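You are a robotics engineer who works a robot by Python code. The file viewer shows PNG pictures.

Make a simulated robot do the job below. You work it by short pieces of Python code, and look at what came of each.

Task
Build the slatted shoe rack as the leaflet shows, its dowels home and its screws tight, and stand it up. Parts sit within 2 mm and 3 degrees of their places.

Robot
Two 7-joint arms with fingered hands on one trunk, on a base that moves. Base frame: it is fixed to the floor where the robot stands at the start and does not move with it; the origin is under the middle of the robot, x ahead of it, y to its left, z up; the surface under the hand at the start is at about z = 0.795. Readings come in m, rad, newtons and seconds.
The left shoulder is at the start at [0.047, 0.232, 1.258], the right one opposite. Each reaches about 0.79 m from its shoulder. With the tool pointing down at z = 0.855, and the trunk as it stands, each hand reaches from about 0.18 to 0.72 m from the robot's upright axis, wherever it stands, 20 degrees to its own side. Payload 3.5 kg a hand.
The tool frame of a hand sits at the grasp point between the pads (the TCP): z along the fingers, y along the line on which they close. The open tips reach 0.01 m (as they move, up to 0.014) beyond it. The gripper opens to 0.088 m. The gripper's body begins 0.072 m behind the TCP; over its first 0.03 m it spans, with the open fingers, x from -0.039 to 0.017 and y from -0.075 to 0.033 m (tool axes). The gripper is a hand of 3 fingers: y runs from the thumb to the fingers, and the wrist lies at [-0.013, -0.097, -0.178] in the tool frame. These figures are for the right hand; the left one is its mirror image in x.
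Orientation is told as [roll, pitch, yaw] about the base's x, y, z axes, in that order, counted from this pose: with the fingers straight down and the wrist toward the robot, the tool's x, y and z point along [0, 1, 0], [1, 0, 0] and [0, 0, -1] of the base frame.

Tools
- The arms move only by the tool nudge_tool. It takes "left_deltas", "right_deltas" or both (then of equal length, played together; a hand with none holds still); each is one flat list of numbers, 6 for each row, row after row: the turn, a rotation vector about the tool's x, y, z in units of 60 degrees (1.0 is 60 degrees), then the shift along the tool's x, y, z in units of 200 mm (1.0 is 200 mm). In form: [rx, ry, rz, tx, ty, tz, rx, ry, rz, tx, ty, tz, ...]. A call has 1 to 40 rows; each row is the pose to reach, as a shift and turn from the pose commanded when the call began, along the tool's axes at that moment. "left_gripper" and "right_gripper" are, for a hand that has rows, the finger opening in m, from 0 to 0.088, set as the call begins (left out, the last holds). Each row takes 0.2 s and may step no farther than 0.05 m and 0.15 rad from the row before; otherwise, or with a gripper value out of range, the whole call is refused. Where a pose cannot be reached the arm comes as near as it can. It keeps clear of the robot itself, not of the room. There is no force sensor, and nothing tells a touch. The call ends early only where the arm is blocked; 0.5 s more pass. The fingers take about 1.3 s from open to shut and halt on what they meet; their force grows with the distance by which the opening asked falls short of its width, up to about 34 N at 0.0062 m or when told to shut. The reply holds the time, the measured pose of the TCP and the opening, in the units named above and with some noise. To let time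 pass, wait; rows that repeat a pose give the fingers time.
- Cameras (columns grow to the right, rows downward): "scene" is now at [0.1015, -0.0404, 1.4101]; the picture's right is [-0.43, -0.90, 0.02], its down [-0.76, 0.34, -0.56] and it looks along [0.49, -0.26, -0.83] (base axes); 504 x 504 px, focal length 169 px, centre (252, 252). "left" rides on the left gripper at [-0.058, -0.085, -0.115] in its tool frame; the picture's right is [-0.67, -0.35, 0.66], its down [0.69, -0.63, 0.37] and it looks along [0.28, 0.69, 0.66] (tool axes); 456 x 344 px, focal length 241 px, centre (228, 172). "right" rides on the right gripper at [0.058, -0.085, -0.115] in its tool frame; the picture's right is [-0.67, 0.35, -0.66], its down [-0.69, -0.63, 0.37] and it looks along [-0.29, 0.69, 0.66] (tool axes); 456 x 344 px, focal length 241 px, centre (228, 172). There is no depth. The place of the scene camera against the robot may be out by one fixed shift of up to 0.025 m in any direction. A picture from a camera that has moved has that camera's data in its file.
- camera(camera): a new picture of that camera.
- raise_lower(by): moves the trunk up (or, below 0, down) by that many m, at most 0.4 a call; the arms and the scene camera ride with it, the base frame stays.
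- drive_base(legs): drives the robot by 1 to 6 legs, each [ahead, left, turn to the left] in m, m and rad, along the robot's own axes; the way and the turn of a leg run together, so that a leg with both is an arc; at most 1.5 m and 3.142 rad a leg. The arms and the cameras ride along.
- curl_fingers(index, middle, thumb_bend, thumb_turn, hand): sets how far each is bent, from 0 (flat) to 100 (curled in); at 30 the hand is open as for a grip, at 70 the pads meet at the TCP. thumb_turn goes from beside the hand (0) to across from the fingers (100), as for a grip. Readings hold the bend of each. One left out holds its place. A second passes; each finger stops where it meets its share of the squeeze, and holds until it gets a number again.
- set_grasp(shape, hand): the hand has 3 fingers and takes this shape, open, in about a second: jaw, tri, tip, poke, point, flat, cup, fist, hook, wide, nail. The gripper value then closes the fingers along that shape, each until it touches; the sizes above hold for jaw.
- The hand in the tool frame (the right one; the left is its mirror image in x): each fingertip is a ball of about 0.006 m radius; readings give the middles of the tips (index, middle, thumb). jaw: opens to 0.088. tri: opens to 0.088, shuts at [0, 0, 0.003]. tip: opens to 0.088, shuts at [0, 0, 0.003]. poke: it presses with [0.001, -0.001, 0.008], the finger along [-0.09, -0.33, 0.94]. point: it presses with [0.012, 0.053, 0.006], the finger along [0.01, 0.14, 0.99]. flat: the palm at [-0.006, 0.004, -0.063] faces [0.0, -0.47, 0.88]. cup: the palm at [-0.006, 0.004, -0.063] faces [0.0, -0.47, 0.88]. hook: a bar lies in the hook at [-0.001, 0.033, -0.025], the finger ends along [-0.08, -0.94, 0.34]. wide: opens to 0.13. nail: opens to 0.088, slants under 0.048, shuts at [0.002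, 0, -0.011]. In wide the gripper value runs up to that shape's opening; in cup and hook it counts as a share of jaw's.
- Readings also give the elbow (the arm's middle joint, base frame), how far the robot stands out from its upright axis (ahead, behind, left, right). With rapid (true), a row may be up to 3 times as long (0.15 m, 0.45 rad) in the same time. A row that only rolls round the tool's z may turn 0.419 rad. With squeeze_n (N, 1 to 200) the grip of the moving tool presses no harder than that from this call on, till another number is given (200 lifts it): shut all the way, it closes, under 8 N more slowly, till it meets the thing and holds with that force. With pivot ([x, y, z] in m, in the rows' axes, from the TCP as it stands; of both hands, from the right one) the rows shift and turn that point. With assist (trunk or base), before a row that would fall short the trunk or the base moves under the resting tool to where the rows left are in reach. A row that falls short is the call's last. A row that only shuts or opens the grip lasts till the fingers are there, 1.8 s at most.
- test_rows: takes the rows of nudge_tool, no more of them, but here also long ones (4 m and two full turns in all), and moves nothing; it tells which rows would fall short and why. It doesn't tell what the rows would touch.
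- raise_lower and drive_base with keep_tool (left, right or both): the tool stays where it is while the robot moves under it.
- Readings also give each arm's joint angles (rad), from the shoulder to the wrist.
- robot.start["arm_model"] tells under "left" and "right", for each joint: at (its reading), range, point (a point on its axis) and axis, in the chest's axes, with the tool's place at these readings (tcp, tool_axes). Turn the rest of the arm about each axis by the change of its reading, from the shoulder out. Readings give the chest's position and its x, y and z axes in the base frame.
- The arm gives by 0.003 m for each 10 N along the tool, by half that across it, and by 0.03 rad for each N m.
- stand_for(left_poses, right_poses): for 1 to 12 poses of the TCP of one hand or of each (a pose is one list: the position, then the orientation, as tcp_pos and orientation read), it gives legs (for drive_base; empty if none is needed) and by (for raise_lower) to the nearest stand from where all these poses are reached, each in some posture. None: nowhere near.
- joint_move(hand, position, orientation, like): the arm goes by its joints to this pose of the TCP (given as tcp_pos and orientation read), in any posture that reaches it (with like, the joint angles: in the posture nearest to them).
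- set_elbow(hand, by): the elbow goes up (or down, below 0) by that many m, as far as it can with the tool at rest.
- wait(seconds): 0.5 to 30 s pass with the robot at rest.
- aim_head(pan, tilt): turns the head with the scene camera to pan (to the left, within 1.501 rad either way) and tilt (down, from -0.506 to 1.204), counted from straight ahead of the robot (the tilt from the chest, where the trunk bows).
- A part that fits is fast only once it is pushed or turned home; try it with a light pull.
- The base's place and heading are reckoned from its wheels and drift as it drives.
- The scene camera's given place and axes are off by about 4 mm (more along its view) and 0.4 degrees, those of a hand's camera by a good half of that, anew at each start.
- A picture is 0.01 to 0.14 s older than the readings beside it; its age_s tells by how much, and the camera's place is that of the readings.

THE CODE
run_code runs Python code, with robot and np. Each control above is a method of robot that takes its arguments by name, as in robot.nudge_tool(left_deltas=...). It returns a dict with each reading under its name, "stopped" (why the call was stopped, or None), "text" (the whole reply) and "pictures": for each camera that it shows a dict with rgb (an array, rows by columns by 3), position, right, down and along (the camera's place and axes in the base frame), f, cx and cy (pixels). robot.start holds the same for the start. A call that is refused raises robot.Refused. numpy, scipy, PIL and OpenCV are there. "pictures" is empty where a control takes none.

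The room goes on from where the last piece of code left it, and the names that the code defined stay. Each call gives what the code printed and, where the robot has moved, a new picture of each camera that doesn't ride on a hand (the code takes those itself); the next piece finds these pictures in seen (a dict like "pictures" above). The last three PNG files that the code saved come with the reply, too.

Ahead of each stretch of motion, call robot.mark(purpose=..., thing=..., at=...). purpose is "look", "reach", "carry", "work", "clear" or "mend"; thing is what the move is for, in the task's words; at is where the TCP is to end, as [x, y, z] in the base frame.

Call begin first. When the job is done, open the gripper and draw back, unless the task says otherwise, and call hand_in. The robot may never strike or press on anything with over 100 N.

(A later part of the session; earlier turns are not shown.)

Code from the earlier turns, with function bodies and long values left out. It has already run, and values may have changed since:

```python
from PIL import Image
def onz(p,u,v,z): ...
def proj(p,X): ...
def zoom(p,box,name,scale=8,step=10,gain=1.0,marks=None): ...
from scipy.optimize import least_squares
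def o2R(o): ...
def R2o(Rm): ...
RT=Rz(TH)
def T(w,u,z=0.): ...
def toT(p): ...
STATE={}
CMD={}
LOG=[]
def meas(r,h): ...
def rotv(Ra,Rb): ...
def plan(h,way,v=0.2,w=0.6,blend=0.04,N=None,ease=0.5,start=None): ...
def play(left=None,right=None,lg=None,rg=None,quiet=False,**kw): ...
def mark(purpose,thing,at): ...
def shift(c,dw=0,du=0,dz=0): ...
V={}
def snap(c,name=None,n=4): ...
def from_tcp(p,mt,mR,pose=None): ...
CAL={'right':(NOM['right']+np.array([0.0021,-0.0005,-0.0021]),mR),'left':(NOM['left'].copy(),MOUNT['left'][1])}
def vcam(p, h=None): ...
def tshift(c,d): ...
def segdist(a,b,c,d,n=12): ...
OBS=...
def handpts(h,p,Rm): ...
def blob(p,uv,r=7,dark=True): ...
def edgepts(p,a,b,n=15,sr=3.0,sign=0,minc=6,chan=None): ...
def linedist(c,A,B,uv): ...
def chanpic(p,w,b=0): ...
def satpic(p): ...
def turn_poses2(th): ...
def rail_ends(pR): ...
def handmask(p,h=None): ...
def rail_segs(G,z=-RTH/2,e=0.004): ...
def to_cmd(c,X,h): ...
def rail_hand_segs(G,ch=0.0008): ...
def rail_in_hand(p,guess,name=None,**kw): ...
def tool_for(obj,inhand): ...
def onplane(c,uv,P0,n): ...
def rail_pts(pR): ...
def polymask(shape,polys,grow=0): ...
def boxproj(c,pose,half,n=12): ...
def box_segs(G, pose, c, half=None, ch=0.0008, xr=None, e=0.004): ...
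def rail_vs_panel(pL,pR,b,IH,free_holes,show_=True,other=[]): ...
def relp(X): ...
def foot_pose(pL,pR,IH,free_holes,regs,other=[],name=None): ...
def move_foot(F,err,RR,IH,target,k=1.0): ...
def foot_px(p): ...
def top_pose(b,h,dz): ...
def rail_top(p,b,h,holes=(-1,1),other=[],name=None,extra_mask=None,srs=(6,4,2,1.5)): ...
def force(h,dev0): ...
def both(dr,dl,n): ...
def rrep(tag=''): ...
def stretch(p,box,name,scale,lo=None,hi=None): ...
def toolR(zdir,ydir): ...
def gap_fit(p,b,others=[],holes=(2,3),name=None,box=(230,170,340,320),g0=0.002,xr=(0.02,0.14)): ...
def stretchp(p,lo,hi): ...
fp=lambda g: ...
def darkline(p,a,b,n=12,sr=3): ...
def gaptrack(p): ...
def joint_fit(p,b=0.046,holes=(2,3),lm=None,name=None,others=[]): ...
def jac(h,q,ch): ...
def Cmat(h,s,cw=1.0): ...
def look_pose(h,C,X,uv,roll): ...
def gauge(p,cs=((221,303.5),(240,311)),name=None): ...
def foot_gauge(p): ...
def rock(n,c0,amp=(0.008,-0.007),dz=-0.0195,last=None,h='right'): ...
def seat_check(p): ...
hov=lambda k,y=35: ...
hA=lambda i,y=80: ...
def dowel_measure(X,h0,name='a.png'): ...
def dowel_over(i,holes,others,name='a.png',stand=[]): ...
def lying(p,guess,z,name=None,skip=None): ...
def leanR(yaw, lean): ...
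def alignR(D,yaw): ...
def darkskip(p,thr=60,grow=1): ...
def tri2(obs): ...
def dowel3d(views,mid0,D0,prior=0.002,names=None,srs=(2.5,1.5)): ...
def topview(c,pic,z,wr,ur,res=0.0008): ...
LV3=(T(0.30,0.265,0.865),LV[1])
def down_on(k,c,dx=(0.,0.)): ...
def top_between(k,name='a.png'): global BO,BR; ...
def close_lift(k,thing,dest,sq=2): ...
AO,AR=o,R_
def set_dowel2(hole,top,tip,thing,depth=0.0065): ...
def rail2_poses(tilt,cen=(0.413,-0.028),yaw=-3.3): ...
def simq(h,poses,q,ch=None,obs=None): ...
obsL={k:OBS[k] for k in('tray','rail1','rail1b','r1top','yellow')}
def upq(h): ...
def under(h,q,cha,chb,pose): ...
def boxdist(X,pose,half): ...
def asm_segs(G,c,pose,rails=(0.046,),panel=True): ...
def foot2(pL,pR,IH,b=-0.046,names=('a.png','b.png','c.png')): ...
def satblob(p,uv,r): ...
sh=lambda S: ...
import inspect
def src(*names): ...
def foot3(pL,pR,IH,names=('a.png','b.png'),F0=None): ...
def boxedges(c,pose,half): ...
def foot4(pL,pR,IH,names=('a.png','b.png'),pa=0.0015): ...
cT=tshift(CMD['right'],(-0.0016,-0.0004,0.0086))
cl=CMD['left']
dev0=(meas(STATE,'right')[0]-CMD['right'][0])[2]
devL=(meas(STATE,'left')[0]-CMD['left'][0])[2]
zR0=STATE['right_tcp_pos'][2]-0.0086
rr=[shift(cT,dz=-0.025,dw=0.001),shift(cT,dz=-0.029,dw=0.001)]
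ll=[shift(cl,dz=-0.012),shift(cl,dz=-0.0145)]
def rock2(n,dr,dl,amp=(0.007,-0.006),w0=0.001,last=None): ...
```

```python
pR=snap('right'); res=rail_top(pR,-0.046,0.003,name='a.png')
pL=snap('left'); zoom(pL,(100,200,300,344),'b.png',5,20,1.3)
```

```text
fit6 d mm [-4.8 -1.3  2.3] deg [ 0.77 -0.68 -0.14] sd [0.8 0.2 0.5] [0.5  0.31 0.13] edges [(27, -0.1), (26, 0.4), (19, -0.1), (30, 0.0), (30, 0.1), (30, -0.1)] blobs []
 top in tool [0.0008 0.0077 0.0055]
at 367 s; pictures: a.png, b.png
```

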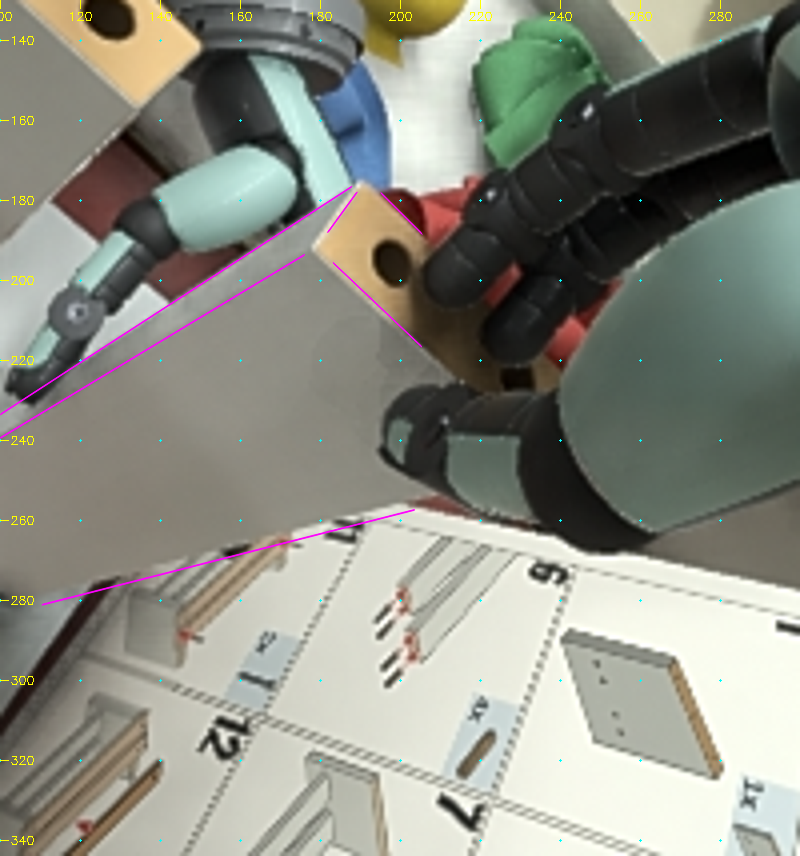

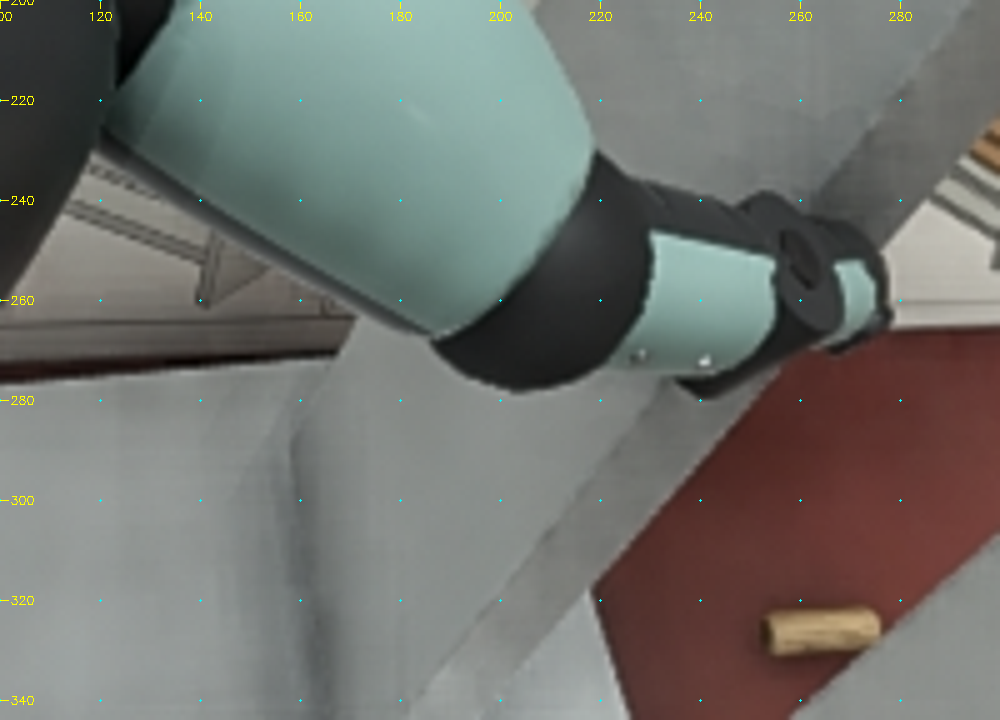

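```python
cT=shift(cT,du=-0.002)
rock2(3,0.032,0.017,last=0.0)
```

```text
left t=371.1 T [0.4694 0.1954 0.9562] rpy [-72.5  -0.3   2. ] dev mm [-1.2  0.7  4.5] deg [-0.07 -0.21 -0.12] grip 0.0458 elb [0.09 0.45 0.99] q [ 0.91  0.77 -0.68  1.48  2.19 -0.69  0.55] 
right t=371.1 T [0.4704 0.1778 1.1062] rpy [-0.1 -1.7 91.8] dev mm [-3.7  3.4 19.6] deg [ 1.72  0.   -0.27] grip 0.0126 elb [ 0.36 -0.18  1.24] q [ 1.94  0.67 -1.35  1.17  2.46 -1.26 -0.09] 
FR 63 FL 23 left sunk 13.9 [[-0.0084, 0.0342, 0.0031], [0.0066, 0.0344, 0.0027], [-0.0008, -0.0299, 0.0032]]
 F 63 tip [0.4706 0.1903 1.1037] dev [-3.7  3.4 19.6] ang [ 1.72  0.   -0.27] [[0.0065, 0.0132, 0.0033], [-0.0078, 0.0117, 0.0025]]
at 371 s; pictures: scene
```

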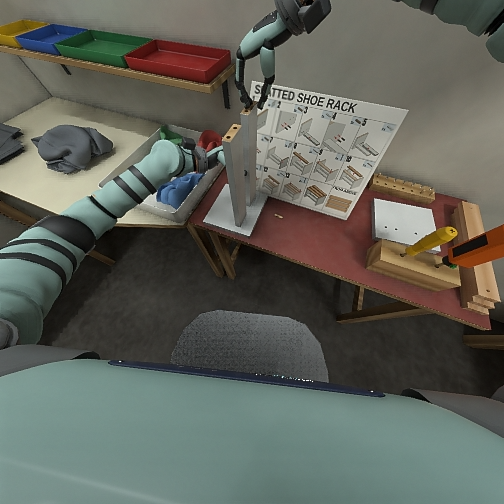

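```python
pR0,pL0=pR,pL
pR=snap('right'); pL=snap('left')
a=zoom(pR0,(60,90,260,250),None,3,20,1.2); b=zoom(pR,(60,90,260,250),None,3,20,1.2); Image.fromarray(np.hstack([a,b])).save('a.png')
a=zoom(pL0,(110,230,290,344),None,4,20,1.4); b=zoom(pL,(110,230,290,344),None,4,20,1.4); Image.fromarray(np.hstack([a,b])).save('b.png')
zoom(pR,(0,0,456,344),'c.png',2,50,1.2)
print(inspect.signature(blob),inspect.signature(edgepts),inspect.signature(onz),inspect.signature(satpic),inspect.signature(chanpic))
```

```text
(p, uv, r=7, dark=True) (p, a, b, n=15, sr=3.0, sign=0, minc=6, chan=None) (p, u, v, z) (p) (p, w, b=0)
at 371 s; pictures: a.png, b.png, c.png
```

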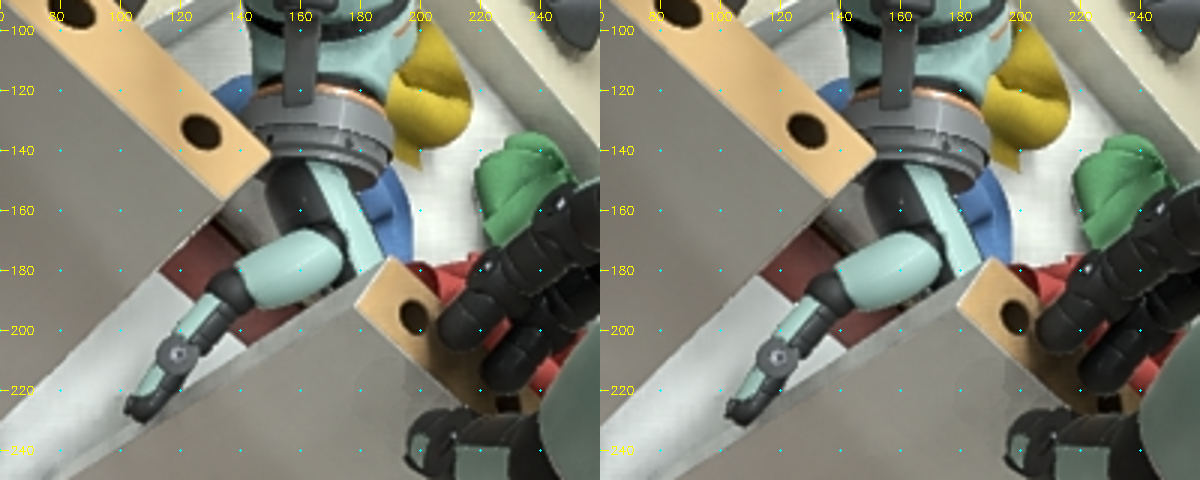

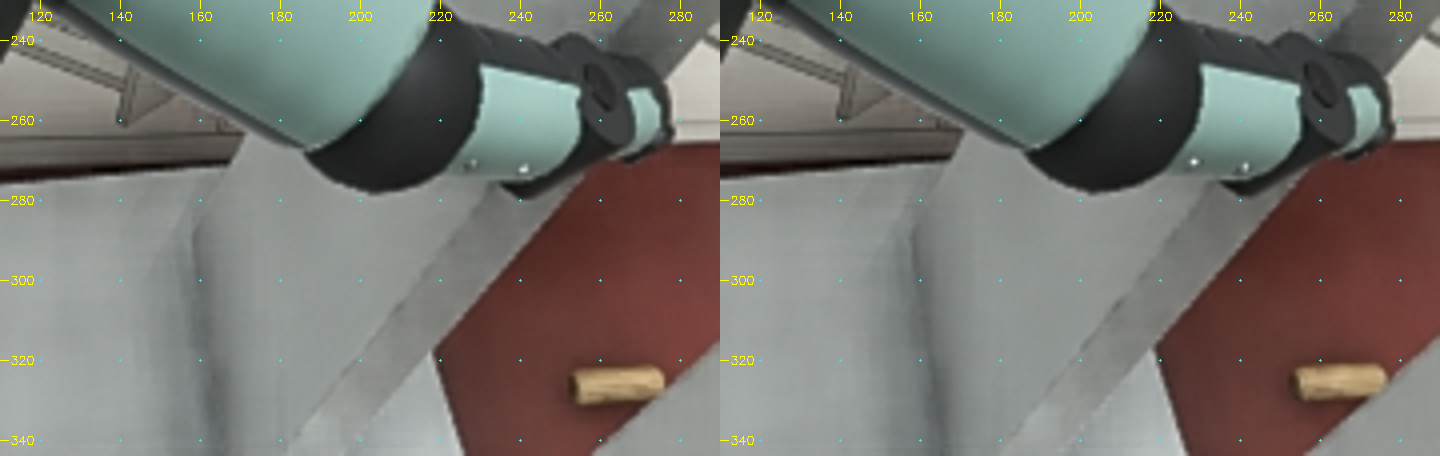

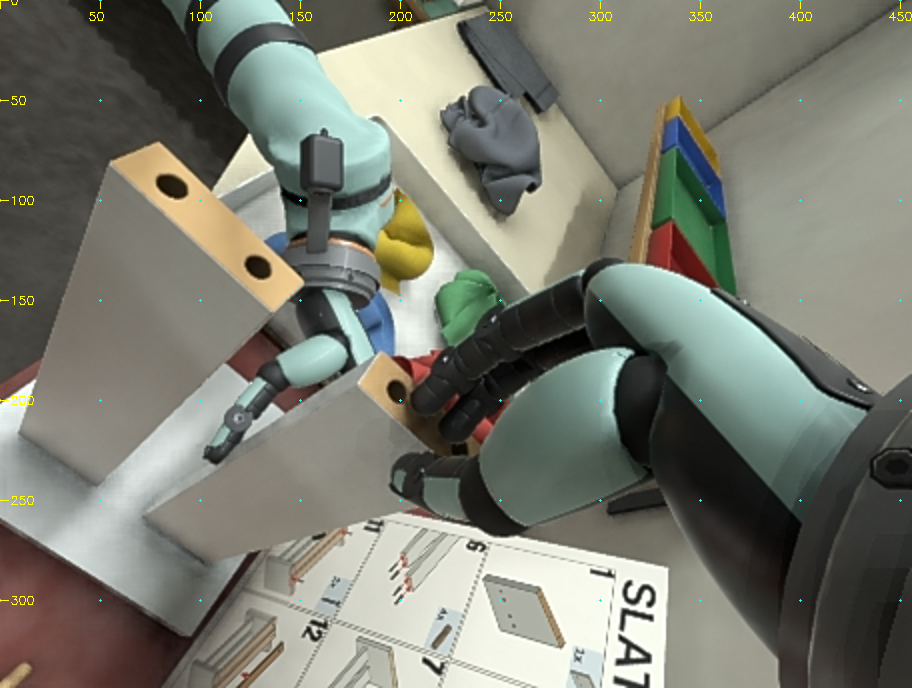

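```python
def topdiff(p,g1=((86,93),(129,134)),g2=(198,195.5)):
    c=vcam(p); h1=[blob(p,uv,9) for uv in g1]; h2=blob(p,g2,7)
    h1=[np.array(x)[:2] for x in h1]; h2=np.array(h2)[:2]
    # height of rail 1's top from its hole spacing, then rail 2's first hole against the row
    zs=np.linspace(1.08,1.11,301); d=[np.linalg.norm(onz(c,*h1[0],z)-onz(c,*h1[1],z)) for z in zs]; z1=zs[np.argmin(abs(np.array(d)-0.032))]
    A,B=[onz(c,*x,z1) for x in h1]; e=(B-A)/np.linalg.norm(B-A)
    out=[]
    for dz in(0,0.002,0.004):
        C=onz(c,*h2,z1+dz); out.append((dz*1e3,round(float((C-B)@e*1e3),1),round(float(np.cross(e,C-B)[2]*1e3),1)))
    print(np.round(h1,1).tolist(),h2.round(1),'z1 %.4f'%z1,toT(A).round(4),toT(B).round(4),'(dz, along [60], left)',out)
topdiff(pR0,g1=((85,94),(127,134))); topdiff(pR)
```

```text
Traceback (most recent call last):
  File "code201", line 11, in <module>
    topdiff(pR0,g1=((85,94),(127,134))); topdiff(pR)
    ~~~~~~~^^^^^^^^^^^^^^^^^^^^^^^^^^^^
  File "code201", line 3, in topdiff
    h1=[np.array(x)[:2] for x in h1]; h2=np.array(h2)[:2]
        ~~~~~~~~^^^
ValueError: setting an array element with a sequence. The requested array has an inhomogeneous shape after 1 dimensions. The detected shape was (2,) + inhomogeneous part.
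at 371 s; pictures: none, as the robot has not moved
```

```python
print(blob(pR,(129,134),9))
def hole(p,uv,r=9): return np.array(blob(p,uv,r)[0],float)
def topdiff(p,g1=((86,93),(129,134)),g2=(198,195.5)):
    c=vcam(p); h1=[hole(p,uv,10) for uv in g1]; h2=hole(p,g2,7)
    zs=np.linspace(1.08,1.11,301); d=[np.linalg.norm(onz(c,*h1[0],z)-onz(c,*h1[1],z)) for z in zs]; z1=zs[np.argmin(abs(np.array(d)-0.032))]
    A,B=[onz(c,*x,z1) for x in h1]; e=(B-A)/np.linalg.norm(B-A)
    out=[]
    for dz in(0,0.002,0.004):
        C=onz(c,*h2,z1+dz); out.append((dz*1e3,round(float((C-B)@e*1e3),1),round(float(np.cross(e,C-B)[2]*1e3),1)))
    print(np.round(h1,1).tolist(),h2.round(1),'z1 %.4f'%z1,toT(A).round(4),toT(B).round(4),'(dz, along [60], left)',out)
topdiff(pR0,g1=((85,94),(127,134))); topdiff(pR)
```

```text
(array([129.06491006, 133.60796667]), np.float32(6.2391696))
[[84.0, 93.4], [127.1, 134.1]] [198.9 196.2] z1 1.0918 [0.3632 0.1866 1.0918] [0.3951 0.1876 1.0918] (dz, along [60], left) [(0.0, 61.5, 3.5), (2.0, 60.8, 1.9), (4.0, 60.0, 0.3)]
[[86.0, 93.2], [129.1, 133.6]] [199.2 196.3] z1 1.0934 [0.3632 0.1865 1.0934] [0.3952 0.1874 1.0934] (dz, along [60], left) [(0.0, 60.8, 2.1), (2.0, 60.1, 0.5), (4.0, 59.4, -1.2)]
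at 371 s; pictures: none, as the robot has not moved
```

```python
print(list(V.keys()))
for n_ in('LV','LV2','LV3'): print(n_,toT(globals()[n_][0]).round(3),np.degrees(R2o(RT.T@globals()[n_][1])).round(1))
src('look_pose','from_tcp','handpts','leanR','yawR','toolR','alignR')
def vc(h,pose):
    p={'f':240.9,'cx':228.0,'cy':172.0}
    return from_tcp(p,CAL[h][0],CAL[h][1],pose)
c=vc('left',LV3); print(toT(c['position']))
for b in(0.075,0.017,-0.017,-0.075): print(b,proj(c,AO+AR@np.array([0.009,b,0])).round(1))
```

```text
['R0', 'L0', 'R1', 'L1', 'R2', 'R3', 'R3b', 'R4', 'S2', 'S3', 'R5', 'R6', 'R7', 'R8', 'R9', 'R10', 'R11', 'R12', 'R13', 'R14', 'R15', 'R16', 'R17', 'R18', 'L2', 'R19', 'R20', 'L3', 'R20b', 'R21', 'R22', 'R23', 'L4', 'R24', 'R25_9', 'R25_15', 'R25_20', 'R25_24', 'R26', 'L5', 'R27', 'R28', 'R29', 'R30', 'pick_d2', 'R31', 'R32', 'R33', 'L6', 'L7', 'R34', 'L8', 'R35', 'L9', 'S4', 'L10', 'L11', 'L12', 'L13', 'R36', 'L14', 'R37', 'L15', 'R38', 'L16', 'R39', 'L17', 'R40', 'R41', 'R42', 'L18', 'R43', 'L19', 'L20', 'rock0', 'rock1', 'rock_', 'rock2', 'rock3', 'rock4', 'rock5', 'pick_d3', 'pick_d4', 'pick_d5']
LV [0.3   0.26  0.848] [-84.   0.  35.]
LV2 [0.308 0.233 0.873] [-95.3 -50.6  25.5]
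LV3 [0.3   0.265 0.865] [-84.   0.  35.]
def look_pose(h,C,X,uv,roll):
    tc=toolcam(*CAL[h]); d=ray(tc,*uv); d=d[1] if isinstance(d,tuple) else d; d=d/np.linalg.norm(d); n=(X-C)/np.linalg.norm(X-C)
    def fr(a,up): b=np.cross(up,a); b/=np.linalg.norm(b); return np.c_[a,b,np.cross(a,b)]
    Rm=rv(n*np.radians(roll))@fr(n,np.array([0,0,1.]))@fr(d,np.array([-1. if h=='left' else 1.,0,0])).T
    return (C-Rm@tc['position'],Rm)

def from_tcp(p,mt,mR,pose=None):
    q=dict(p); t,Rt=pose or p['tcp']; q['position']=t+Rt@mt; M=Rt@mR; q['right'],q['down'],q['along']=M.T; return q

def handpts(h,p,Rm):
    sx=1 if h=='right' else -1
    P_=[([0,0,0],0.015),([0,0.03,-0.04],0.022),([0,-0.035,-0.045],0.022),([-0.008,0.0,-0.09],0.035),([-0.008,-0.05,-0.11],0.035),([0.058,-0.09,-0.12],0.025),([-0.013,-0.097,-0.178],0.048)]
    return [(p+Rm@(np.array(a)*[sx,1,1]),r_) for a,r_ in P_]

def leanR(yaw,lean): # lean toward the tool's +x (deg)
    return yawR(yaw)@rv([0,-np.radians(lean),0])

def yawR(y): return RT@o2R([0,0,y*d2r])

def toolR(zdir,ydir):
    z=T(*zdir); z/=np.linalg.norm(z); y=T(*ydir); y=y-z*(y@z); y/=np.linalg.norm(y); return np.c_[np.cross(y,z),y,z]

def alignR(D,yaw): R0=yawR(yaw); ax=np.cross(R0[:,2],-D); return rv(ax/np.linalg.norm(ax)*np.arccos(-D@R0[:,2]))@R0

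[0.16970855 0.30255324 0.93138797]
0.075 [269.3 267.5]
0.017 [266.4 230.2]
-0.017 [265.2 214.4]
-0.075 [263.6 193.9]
at 371 s; pictures: none, as the robot has not moved
```

```python
hmL=handmask(pL); hmL=hmL|polymask(hmL.shape,[np.array([[190,140],[260,150],[295,265],[265,295],[190,285]])],4)
obs2=dict(obsL); obs2.update({k:OBS[k] for k in('rail2','rail2b')})
print(toT(obs2['tray'][0]),toT(obs2['tray'][1]))
E=[AO+AR@np.array([0.009,b,0]) for b in(0.075,0.046,0.017,-0.017,-0.046,-0.075)]
rng=np.random.default_rng(0); res=[]
c0=CMD['left']; q0=np.array(STATE['left_joint angles'])
for it in range(40000):
    P=np.array([rng.uniform(0.28,0.48),rng.uniform(0.25,0.34),rng.uniform(0.85,0.97)]); o=[rng.uniform(-95,-55),rng.uniform(-30,30),rng.uniform(-10,50)]
    pose=(T(*P),RT@o2R(np.radians(o))); c=vc('left',pose)
    uv=np.array([proj(c,e) for e in E])
    if (uv<8).any() or (uv[:,0]>448).any() or (uv[:,1]>336).any(): continue
    if hmL[uv[:,1].astype(int),uv[:,0].astype(int)].any(): continue
    d=uv[5]-uv[3]; n=np.array([-d[1],d[0]])/np.linalg.norm(d); s=abs((proj(c,E[4]+[0,0,0.001])-uv[4])@n)
    hp=handpts('left',*pose); cl_=min(segdist(a,a,ob[0],ob[1])-r_-ob[2] for a,r_ in hp for ob in obs2.values()); zc=min(a[2]-r_ for a,r_ in hp)
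    if cl_<0.02 or zc<0.835: continue
    res.append((s,np.linalg.norm(d),np.linalg.norm(pose[0]-c0[0]),np.degrees(np.linalg.norm(rotv(c0[1],pose[1]))),cl_,P,o,uv[[0,5]]))
res.sort(key=lambda r:-(r[0]-1.0*r[2]-0.002*r[3]))
for r in res[:10]: print(np.round(r[:5],3),r[5].round(3),np.round(r[6]),r[7].round().tolist())
```

```text
[0.33 0.42 0.84] [0.6  0.42 0.84]
[6.7500e-01 2.8869e+01 2.0400e-01 3.2891e+01 3.0000e-02] [0.283 0.275 0.944] [-88. -27.  -5.] [[188.0, 321.0], [128.0, 249.0]]
[5.9600e-01 5.1007e+01 1.4900e-01 2.1583e+01 2.3000e-02] [0.455 0.335 0.906] [-57.  13.  -2.] [[383.0, 334.0], [300.0, 198.0]]
[5.7900e-01 4.4747e+01 1.5600e-01 1.6267e+01 2.9000e-02] [0.416 0.336 0.911] [-57.  -3.  -2.] [[386.0, 317.0], [287.0, 204.0]]
[5.9400e-01 4.1780e+01 1.6700e-01 2.3412e+01 2.6000e-02] [0.391 0.335 0.908] [-55. -15.   6.] [[409.0, 324.0], [302.0, 216.0]]
[5.7200e-01 5.1237e+01 1.3700e-01 2.8232e+01 2.3000e-02] [0.468 0.324 0.907] [-57.  20.  -8.] [[365.0, 322.0], [289.0, 191.0]]
[5.7400e-01 4.8773e+01 1.5000e-01 2.5937e+01 2.1000e-02] [0.438 0.332 0.904] [-55.  19.   1.] [[365.0, 312.0], [299.0, 180.0]]
[ 0.631 30.492  0.2   29.567  0.04 ] [0.294 0.286 0.967] [-91. -22.  -3.] [[181.0, 335.0], [130.0, 251.0]]
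[5.4600e-01 4.4468e+01 1.4600e-01 1.5422e+01 3.3000e-02] [0.411 0.323 0.915] [-57.   0.   3.] [[368.0, 330.0], [285.0, 205.0]]
[5.7400e-01 4.0896e+01 1.7000e-01 1.9970e+01 3.1000e-02] [0.389 0.339 0.914] [-57. -12.   5.] [[394.0, 322.0], [296.0, 216.0]]
[5.5100e-01 4.5547e+01 1.5300e-01 2.0572e+01 2.6000e-02] [0.413 0.329 0.908] [-57.  12.   9.] [[357.0, 325.0], [299.0, 190.0]]
at 371 s; pictures: none, as the robot has not moved
```

```python
LV4=(T(0.42,0.325,0.922),RT@o2R(np.radians([-55,0,0])))
c=vc('left',LV4); print([proj(c,e).round().tolist() for e in E])
c0=shift(CMD['left'],dz=0.003)
ps=plan('left',[tshift(c0,(0,0,-0.06)),LV4],v=0.18,start=c0)
q,w_,e_=simq('left',ps,np.array(STATE['left_joint angles']),obs={k:obs2[k] for k in('tray',)}); print(w_,e_,len(ps))
mark('clear','far rail',LV4[0])
play(left=[c0,c0,c0]+ps,lg=0.066)
pL=snap('left','L21'); zoom(pL,(260,170,420,344),'a.png',5,20,1.3); rrep()
```

```text
[[376.0, 329.0], [352.0, 298.0], [332.0, 271.0], [313.0, 244.0], [298.0, 225.0], [285.0, 208.0]]
{'e': 0.0, 'm': 0.537, 'tray': 0.043, 'leaf': 0.09, 'body': 0.379} [0.04 0.49 1.02] 7
left t=374.2 T [0.4199 0.3252 0.924 ] rpy [-54.9   0.1   0.2] dev mm [-0.1  0.2  2. ] deg [0.05 0.11 0.15] grip 0.0681 elb [0.04 0.49 1.02] q [ 0.82  1.01 -0.6   1.46  2.29 -0.97  0.41] 
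 F 63 tip [0.4704 0.1908 1.1032] dev [-3.6  3.6 19.7] ang [ 1.72  0.12 -0.27] [[0.007, 0.012, 0.0037], [-0.0078, 0.0133, 0.0032]]
at 374 s; pictures: scene, a.png
```

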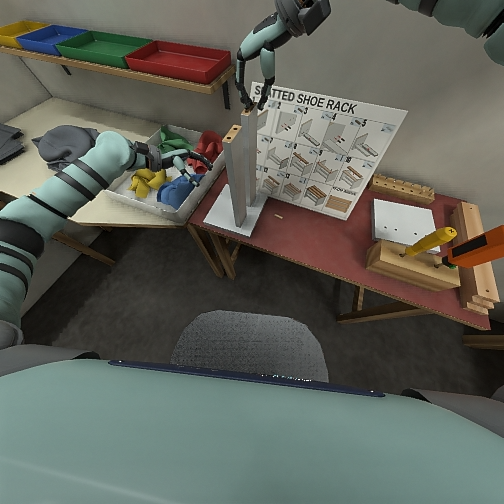

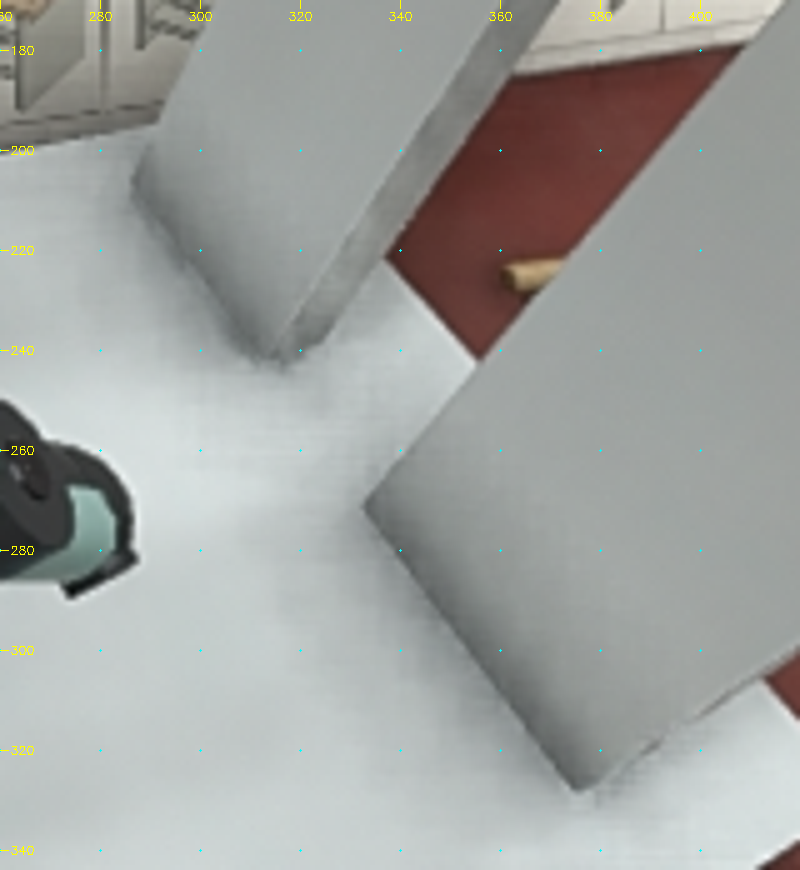

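```python
mark('work','far rail (rock it home on its dowels)',shift(cT,dz=-0.018)[0])
play(right=rock(4,shift(cT,dw=0.001),amp=(0.008,-0.009),dz=-0.0315,last=0.0)); rrep()
pL1=pL; pL=snap('left')
a=zoom(pL1,(275,185,385,335),None,5,20,1.3); b=zoom(pL,(275,185,385,335),None,5,20,1.3); Image.fromarray(np.hstack([a,b])).save('a.png')
pR=snap('right'); zoom(pR,(60,90,260,250),'b.png',3,20,1.2); topdiff(pR)
```

```text
right t=379.5 T [0.4705 0.1772 1.1043] rpy [-0.  -1.4 92.2] dev mm [-3.5  2.8 17.2] deg [1.37 0.05 0.13] grip 0.0126 elb [ 0.37 -0.18  1.24] q [ 1.93  0.67 -1.34  1.17  2.44 -1.27 -0.08] 
 F 55 tip [0.4705 0.19   1.1012] dev [-3.5  2.8 17.2] ang [1.37 0.05 0.13] [[0.007, 0.012, 0.0037], [-0.0078, 0.0133, 0.0032]]
[[88.8, 92.0], [131.6, 132.5]] [202.9 197. ] z1 1.0928 [0.3639 0.1863 1.0928] [0.3959 0.1873 1.0928] (dz, along [60], left) [(0.0, 62.4, 2.0), (2.0, 61.6, 0.4), (4.0, 60.9, -1.3)]
at 379 s; pictures: scene, a.png, b.png
```

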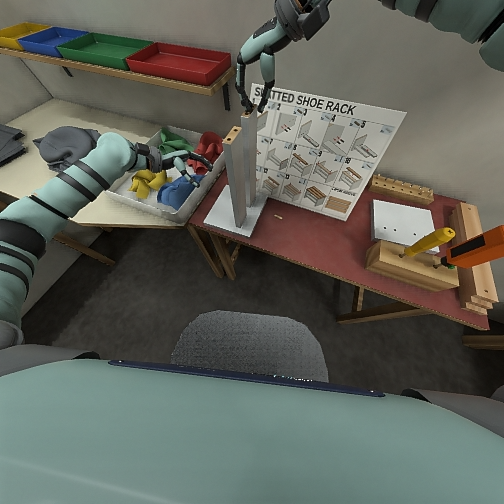

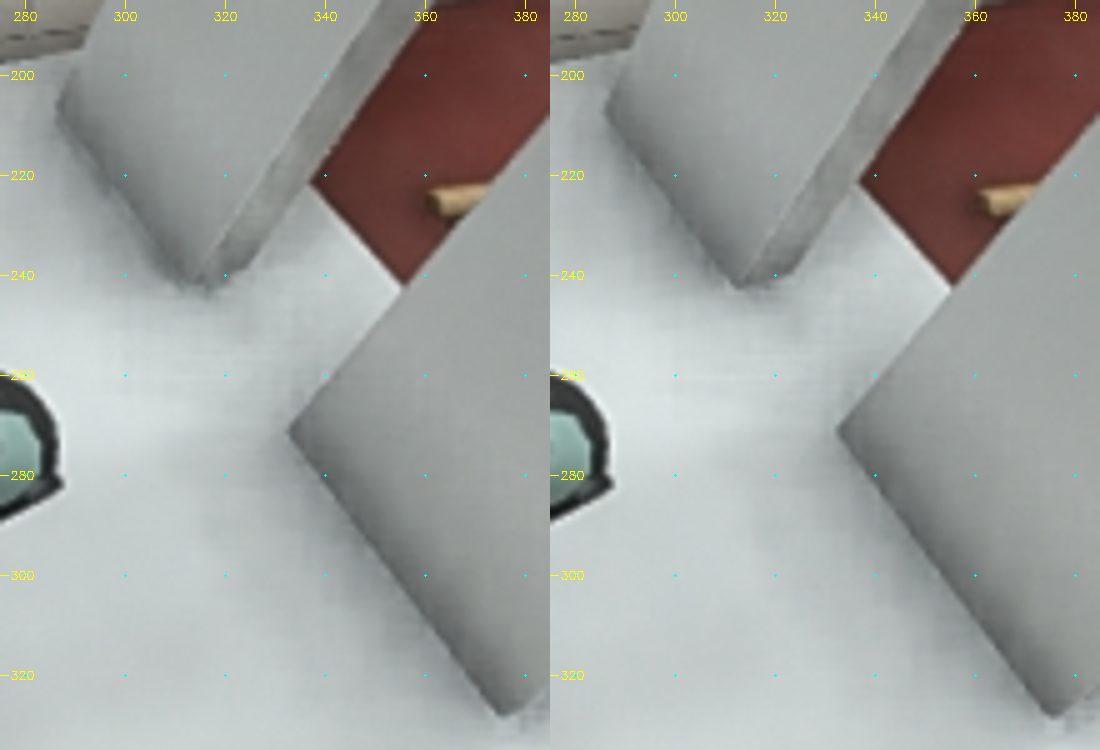

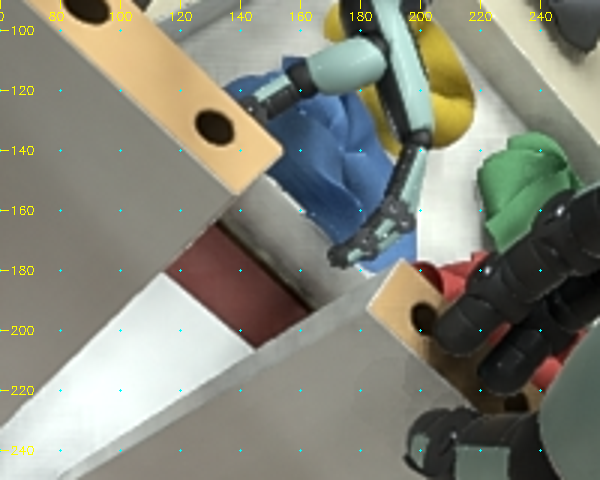

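```python
def gap2(p):
    c=vcam(p); e1=edgepts(p,(335,274.5),(373,325),30,3,sign=0,minc=3); e2=edgepts(p,(288,209.5),(311,240),20,3,sign=0,minc=2)
    W=lambda b,x,z=0:AO+AR@np.array([0.009+x[0]+x[1]*b,b,z])
    s=least_squares(lambda x:np.r_[linedist(c,W(0.075,x),W(0.017,x),e1)/0.15,x[1]/0.004],[0,0],loss='soft_l1',x_scale=1e-3); x=s.x
    g=least_squares(lambda g:linedist(c,W(-0.017,x,g[0]),W(-0.075,x,g[1]),e2),[0.,0.],x_scale=1e-3,loss='soft_l1',f_scale=0.2)
    G=p['rgb'].mean(2); from scipy.ndimage import map_coordinates as mc
    out=[]
    for b0,b1 in((0.07,0.022),(-0.022,-0.07)):
        pr=[]
        for z in np.arange(-0.006,0.0081,0.002):
            uv=np.array([proj(c,W(b,x,z)) for b in np.linspace(b0,b1,30)]); pr.append(mc(G,[uv[:,1]-0.5,uv[:,0]-0.5],order=1).mean())
        out.append(np.round(pr))
    print(len(e1),len(e2),'line',np.round(x*[1e3,57.3],2),'gap near/far end mm',(g.x*1e3).round(2),'rms %.2f'%np.std(g.fun)); print(out)
gap2(pL1); gap2(pL)
```

```text
30 18 line [-0.46 -0.21] gap near/far end mm [-1.16 -0.69] rms 1.27
[array([116., 112., 109.,  93.,  78.,  83.,  86.,  91.], dtype=float32), array([117., 113., 105.,  97.,  93.,  85.,  85.,  88.], dtype=float32)]
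30 20 line [-0.39 -0.23] gap near/far end mm [1.62 0.94] rms 0.66
[array([118., 114., 111.,  95.,  79.,  84.,  88.,  92.], dtype=float32), array([115., 109., 104.,  99.,  89.,  84.,  87.,  90.], dtype=float32)]
at 379 s; pictures: none, as the robot has not moved
```

```python
play(right=rock(5,shift(cT,dw=0.002),amp=(0.0085,-0.0085),dz=-0.0333,last=0.0)); rrep()
pL1=pL; pL=snap('left'); gap2(pL)
a=zoom(pL1,(275,185,385,335),None,5,20,1.3); b=zoom(pL,(275,185,385,335),None,5,20,1.3); Image.fromarray(np.hstack([a,b])).save('a.png')
pR=snap('right'); zoom(pR,(60,90,260,250),'b.png',3,20,1.2)
```

```text
right t=385.7 T [0.4696 0.1765 1.1017] rpy [-0.  -1.4 92.2] dev mm [-5.4  2.1 16.4] deg [1.37 0.05 0.13] grip 0.0136 elb [ 0.37 -0.18  1.23] q [ 1.93  0.67 -1.34  1.17  2.45 -1.27 -0.08] 
 F 52 tip [0.4689 0.189  1.0992] dev [-5.4  2.1 16.4] ang [1.37 0.05 0.13] [[0.0072, 0.0122, 0.0027], [-0.0068, 0.0126, 0.0028]]
30 20 line [-0.42 -0.16] gap near/far end mm [ 0.06 -0.31] rms 0.09
[array([116., 112., 109.,  93.,  78.,  83.,  87.,  91.], dtype=float32), array([114., 110., 107.,  92.,  79.,  82.,  85.,  88.], dtype=float32)]
at 386 s; pictures: scene, a.png, b.png
```

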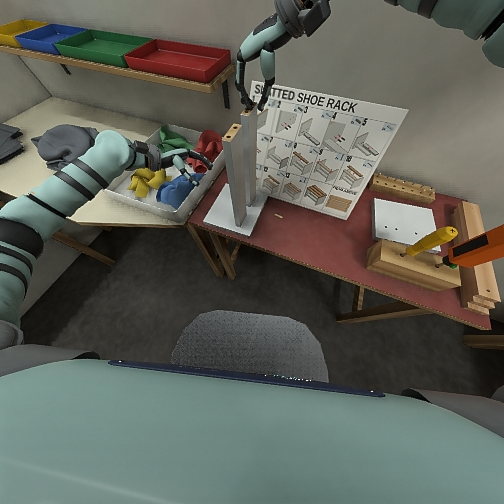

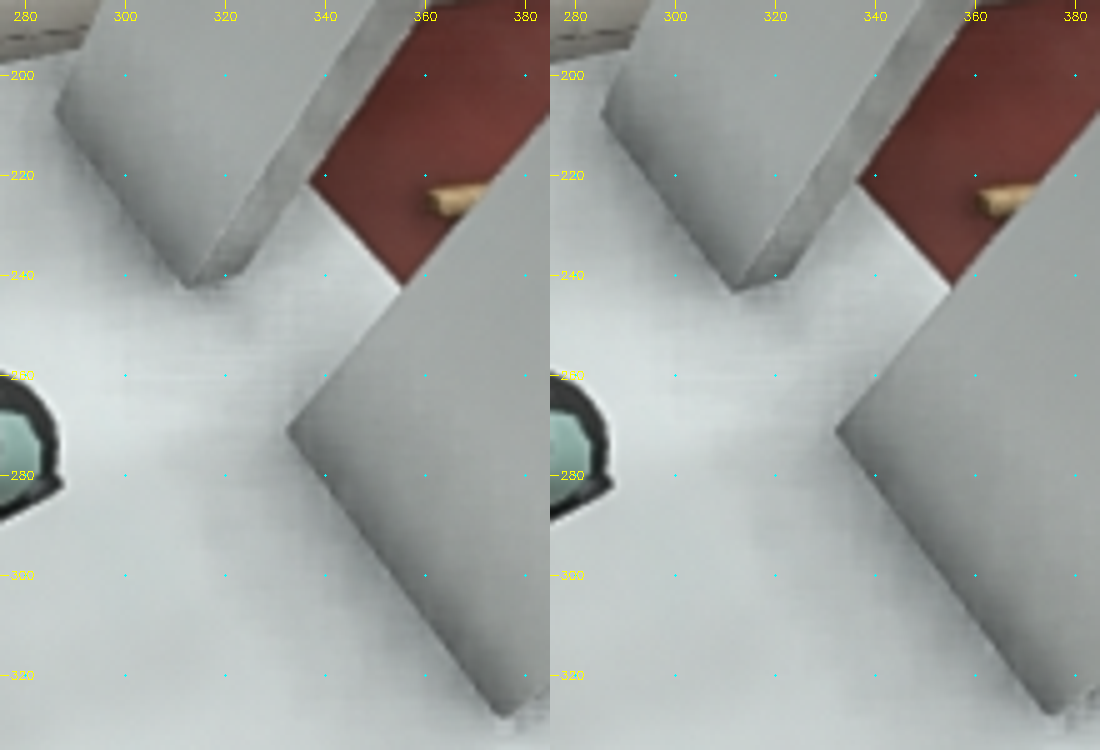

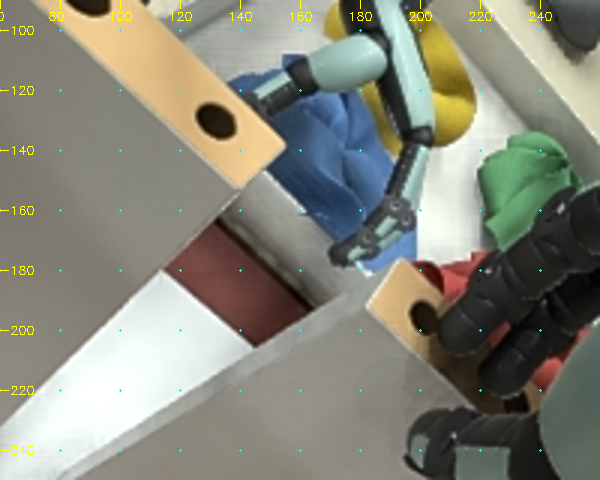

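```python
for k_,b_ in(('rail2',-0.028),('rail2b',-0.064)):
    OBS[k_]=(AO+AR@np.array([0,b_,0]),AO+AR@np.array([0,b_,0.272]),0.011)
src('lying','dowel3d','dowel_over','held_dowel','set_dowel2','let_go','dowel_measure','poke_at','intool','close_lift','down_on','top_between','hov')
for r_ in LOG[-400:]:
    pass
print(type(LOG[-1]))
```

```text
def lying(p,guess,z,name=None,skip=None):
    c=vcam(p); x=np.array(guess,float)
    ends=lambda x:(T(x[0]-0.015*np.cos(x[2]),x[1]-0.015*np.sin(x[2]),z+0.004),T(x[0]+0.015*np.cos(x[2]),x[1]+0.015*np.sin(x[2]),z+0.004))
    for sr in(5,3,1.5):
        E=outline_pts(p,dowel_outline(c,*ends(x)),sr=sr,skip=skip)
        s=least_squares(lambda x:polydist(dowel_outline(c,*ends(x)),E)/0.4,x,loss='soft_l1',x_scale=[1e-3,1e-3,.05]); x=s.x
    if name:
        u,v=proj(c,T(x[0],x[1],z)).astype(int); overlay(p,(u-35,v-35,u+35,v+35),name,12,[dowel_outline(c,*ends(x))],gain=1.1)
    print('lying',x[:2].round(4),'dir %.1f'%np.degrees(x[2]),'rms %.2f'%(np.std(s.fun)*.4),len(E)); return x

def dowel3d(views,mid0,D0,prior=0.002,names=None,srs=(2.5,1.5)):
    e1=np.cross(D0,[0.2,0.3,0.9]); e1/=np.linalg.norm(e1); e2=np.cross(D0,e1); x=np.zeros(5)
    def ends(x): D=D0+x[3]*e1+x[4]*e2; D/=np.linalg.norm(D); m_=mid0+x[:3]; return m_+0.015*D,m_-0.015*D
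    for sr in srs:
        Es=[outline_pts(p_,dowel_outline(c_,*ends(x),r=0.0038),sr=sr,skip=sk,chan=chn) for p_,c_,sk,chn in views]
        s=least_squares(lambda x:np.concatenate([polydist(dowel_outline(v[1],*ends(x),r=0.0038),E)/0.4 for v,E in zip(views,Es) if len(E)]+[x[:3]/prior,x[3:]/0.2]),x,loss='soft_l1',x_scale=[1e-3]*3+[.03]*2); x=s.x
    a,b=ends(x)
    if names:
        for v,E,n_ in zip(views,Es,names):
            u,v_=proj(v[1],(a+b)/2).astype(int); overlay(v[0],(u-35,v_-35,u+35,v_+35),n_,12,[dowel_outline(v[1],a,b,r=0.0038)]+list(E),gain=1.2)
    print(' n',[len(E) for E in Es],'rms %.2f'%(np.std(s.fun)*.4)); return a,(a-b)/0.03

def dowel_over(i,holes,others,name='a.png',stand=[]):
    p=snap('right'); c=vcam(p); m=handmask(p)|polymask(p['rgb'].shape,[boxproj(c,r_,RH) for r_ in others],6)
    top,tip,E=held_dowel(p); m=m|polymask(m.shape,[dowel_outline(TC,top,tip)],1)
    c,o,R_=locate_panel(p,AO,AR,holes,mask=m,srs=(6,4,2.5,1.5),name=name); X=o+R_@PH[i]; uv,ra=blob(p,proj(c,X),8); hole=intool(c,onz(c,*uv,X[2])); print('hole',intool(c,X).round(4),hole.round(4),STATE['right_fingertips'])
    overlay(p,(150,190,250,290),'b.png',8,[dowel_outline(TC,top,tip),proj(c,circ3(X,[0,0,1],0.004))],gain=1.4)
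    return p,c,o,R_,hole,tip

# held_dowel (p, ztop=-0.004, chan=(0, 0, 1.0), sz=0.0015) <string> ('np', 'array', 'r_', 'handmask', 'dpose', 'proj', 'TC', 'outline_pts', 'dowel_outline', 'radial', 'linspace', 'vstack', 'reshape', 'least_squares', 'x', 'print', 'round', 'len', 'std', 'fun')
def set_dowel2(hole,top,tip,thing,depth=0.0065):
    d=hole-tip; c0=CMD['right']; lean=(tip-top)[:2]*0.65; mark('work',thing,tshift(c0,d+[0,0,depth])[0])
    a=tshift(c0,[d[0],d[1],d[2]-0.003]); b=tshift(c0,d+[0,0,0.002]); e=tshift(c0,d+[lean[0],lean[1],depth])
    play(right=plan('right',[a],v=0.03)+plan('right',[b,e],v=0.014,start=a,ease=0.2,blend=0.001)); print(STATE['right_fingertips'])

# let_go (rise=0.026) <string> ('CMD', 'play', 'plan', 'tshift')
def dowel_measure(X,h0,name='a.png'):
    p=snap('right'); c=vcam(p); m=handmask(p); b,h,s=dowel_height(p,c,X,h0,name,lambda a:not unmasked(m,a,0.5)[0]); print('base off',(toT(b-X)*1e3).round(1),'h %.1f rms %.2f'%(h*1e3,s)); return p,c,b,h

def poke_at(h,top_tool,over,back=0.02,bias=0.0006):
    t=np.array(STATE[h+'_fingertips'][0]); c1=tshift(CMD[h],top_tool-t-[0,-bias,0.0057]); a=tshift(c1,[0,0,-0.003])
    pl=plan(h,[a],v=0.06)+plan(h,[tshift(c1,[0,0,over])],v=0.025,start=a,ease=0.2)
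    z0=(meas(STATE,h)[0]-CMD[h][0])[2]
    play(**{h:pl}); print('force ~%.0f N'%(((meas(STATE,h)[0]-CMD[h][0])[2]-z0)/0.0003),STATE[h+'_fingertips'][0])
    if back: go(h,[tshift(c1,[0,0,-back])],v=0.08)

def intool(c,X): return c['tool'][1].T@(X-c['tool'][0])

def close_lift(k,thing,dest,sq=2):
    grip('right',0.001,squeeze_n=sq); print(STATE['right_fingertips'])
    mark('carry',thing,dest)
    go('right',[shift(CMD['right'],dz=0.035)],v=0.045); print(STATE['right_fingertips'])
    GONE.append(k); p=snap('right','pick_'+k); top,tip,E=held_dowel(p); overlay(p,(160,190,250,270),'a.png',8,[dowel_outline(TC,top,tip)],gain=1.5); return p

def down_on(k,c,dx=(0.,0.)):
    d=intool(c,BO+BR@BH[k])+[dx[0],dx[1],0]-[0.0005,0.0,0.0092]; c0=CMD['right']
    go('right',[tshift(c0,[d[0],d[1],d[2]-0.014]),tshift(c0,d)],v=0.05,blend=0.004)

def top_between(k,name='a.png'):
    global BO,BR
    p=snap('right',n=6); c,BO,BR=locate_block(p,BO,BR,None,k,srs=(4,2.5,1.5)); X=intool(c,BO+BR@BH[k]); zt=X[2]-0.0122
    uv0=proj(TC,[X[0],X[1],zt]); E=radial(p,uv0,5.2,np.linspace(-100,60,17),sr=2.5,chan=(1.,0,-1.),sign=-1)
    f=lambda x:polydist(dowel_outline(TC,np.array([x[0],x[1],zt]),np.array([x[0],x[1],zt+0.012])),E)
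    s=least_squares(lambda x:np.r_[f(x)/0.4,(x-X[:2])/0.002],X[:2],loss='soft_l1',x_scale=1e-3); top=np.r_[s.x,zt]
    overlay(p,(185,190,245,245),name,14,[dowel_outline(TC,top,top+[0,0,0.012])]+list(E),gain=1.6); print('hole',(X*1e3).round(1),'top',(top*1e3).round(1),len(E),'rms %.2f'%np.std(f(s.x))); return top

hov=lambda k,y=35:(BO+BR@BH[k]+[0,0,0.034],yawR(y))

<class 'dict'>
at 386 s; pictures: none, as the robot has not moved
```

```python
for r_ in LOG:
    for h in('left','right'):
        k=[x for x in r_.keys() if 'shape' in x or 'grasp' in x]
print([k for k in LOG[-1].keys()])
for i,r_ in enumerate(LOG):
    t=np.array(r_['left_fingertips'])
    if abs(t[0,1]-t[1,1])>0.01 or t[0,2]<-0.004: print(i,r_.get('time'),r_.get('left_gripper'),t.round(4).tolist(),toT(np.array(r_['left_tcp_pos'])).round(3))
```

```text
['stopped', 'text', 'clock', 'left_tcp_pos', 'left_orientation', 'left_grip_width', 'left_shape', 'left_bend', 'left_fingertips', 'left_joint angles', 'left_elbow', 'right_tcp_pos', 'right_orientation', 'right_grip_width', 'right_shape', 'right_bend', 'right_fingertips', 'right_joint angles', 'right_elbow', "right joints allow a turn about the tool's z of", 'trunk travel left (down, up)', 'robot x, y, heading', 'stands out', 'chest position', 'chest axes', 'head pan, tilt']
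144 None None [[-0.0006, 0.0489, 0.0022], [0.0082, -0.0026, -0.0372], [-0.0006, -0.0497, 0.0022]] [0.309 0.233 0.87 ]
145 None None [[-0.0016, 0.0149, -0.0101], [0.008, -0.0029, -0.0391], [-0.0024, -0.0155, -0.013]] [0.482 0.217 0.846]
146 None None [[-0.0016, 0.0149, -0.0101], [0.008, -0.0029, -0.0391], [-0.0024, -0.0155, -0.013]] [0.482 0.219 0.809]
147 None None [[-0.0022, 0.0147, -0.0115], [0.008, -0.0029, -0.0391], [-0.0024, -0.0155, -0.013]] [0.481 0.219 0.809]
148 None None [[-0.0022, 0.0078, -0.0109], [0.008, -0.0029, -0.0391], [-0.0022, -0.0116, -0.0116]] [0.481 0.219 0.809]
149 None None [[-0.0028, 0.0063, -0.0095], [0.007, -0.0029, -0.0445], [-0.0021, -0.01, -0.0117]] [0.481 0.219 0.825]
150 None None [[-0.0041, 0.002, -0.0113], [0.0076, -0.0023, -0.0482], [-0.0021, -0.0071, -0.0117]] [0.484 0.249 0.96 ]
151 None None [[-0.0041, 0.002, -0.0113], [0.0076, -0.0023, -0.0482], [-0.0021, -0.0071, -0.0117]] [0.484 0.249 0.96 ]
at 386 s; pictures: none, as the robot has not moved
```

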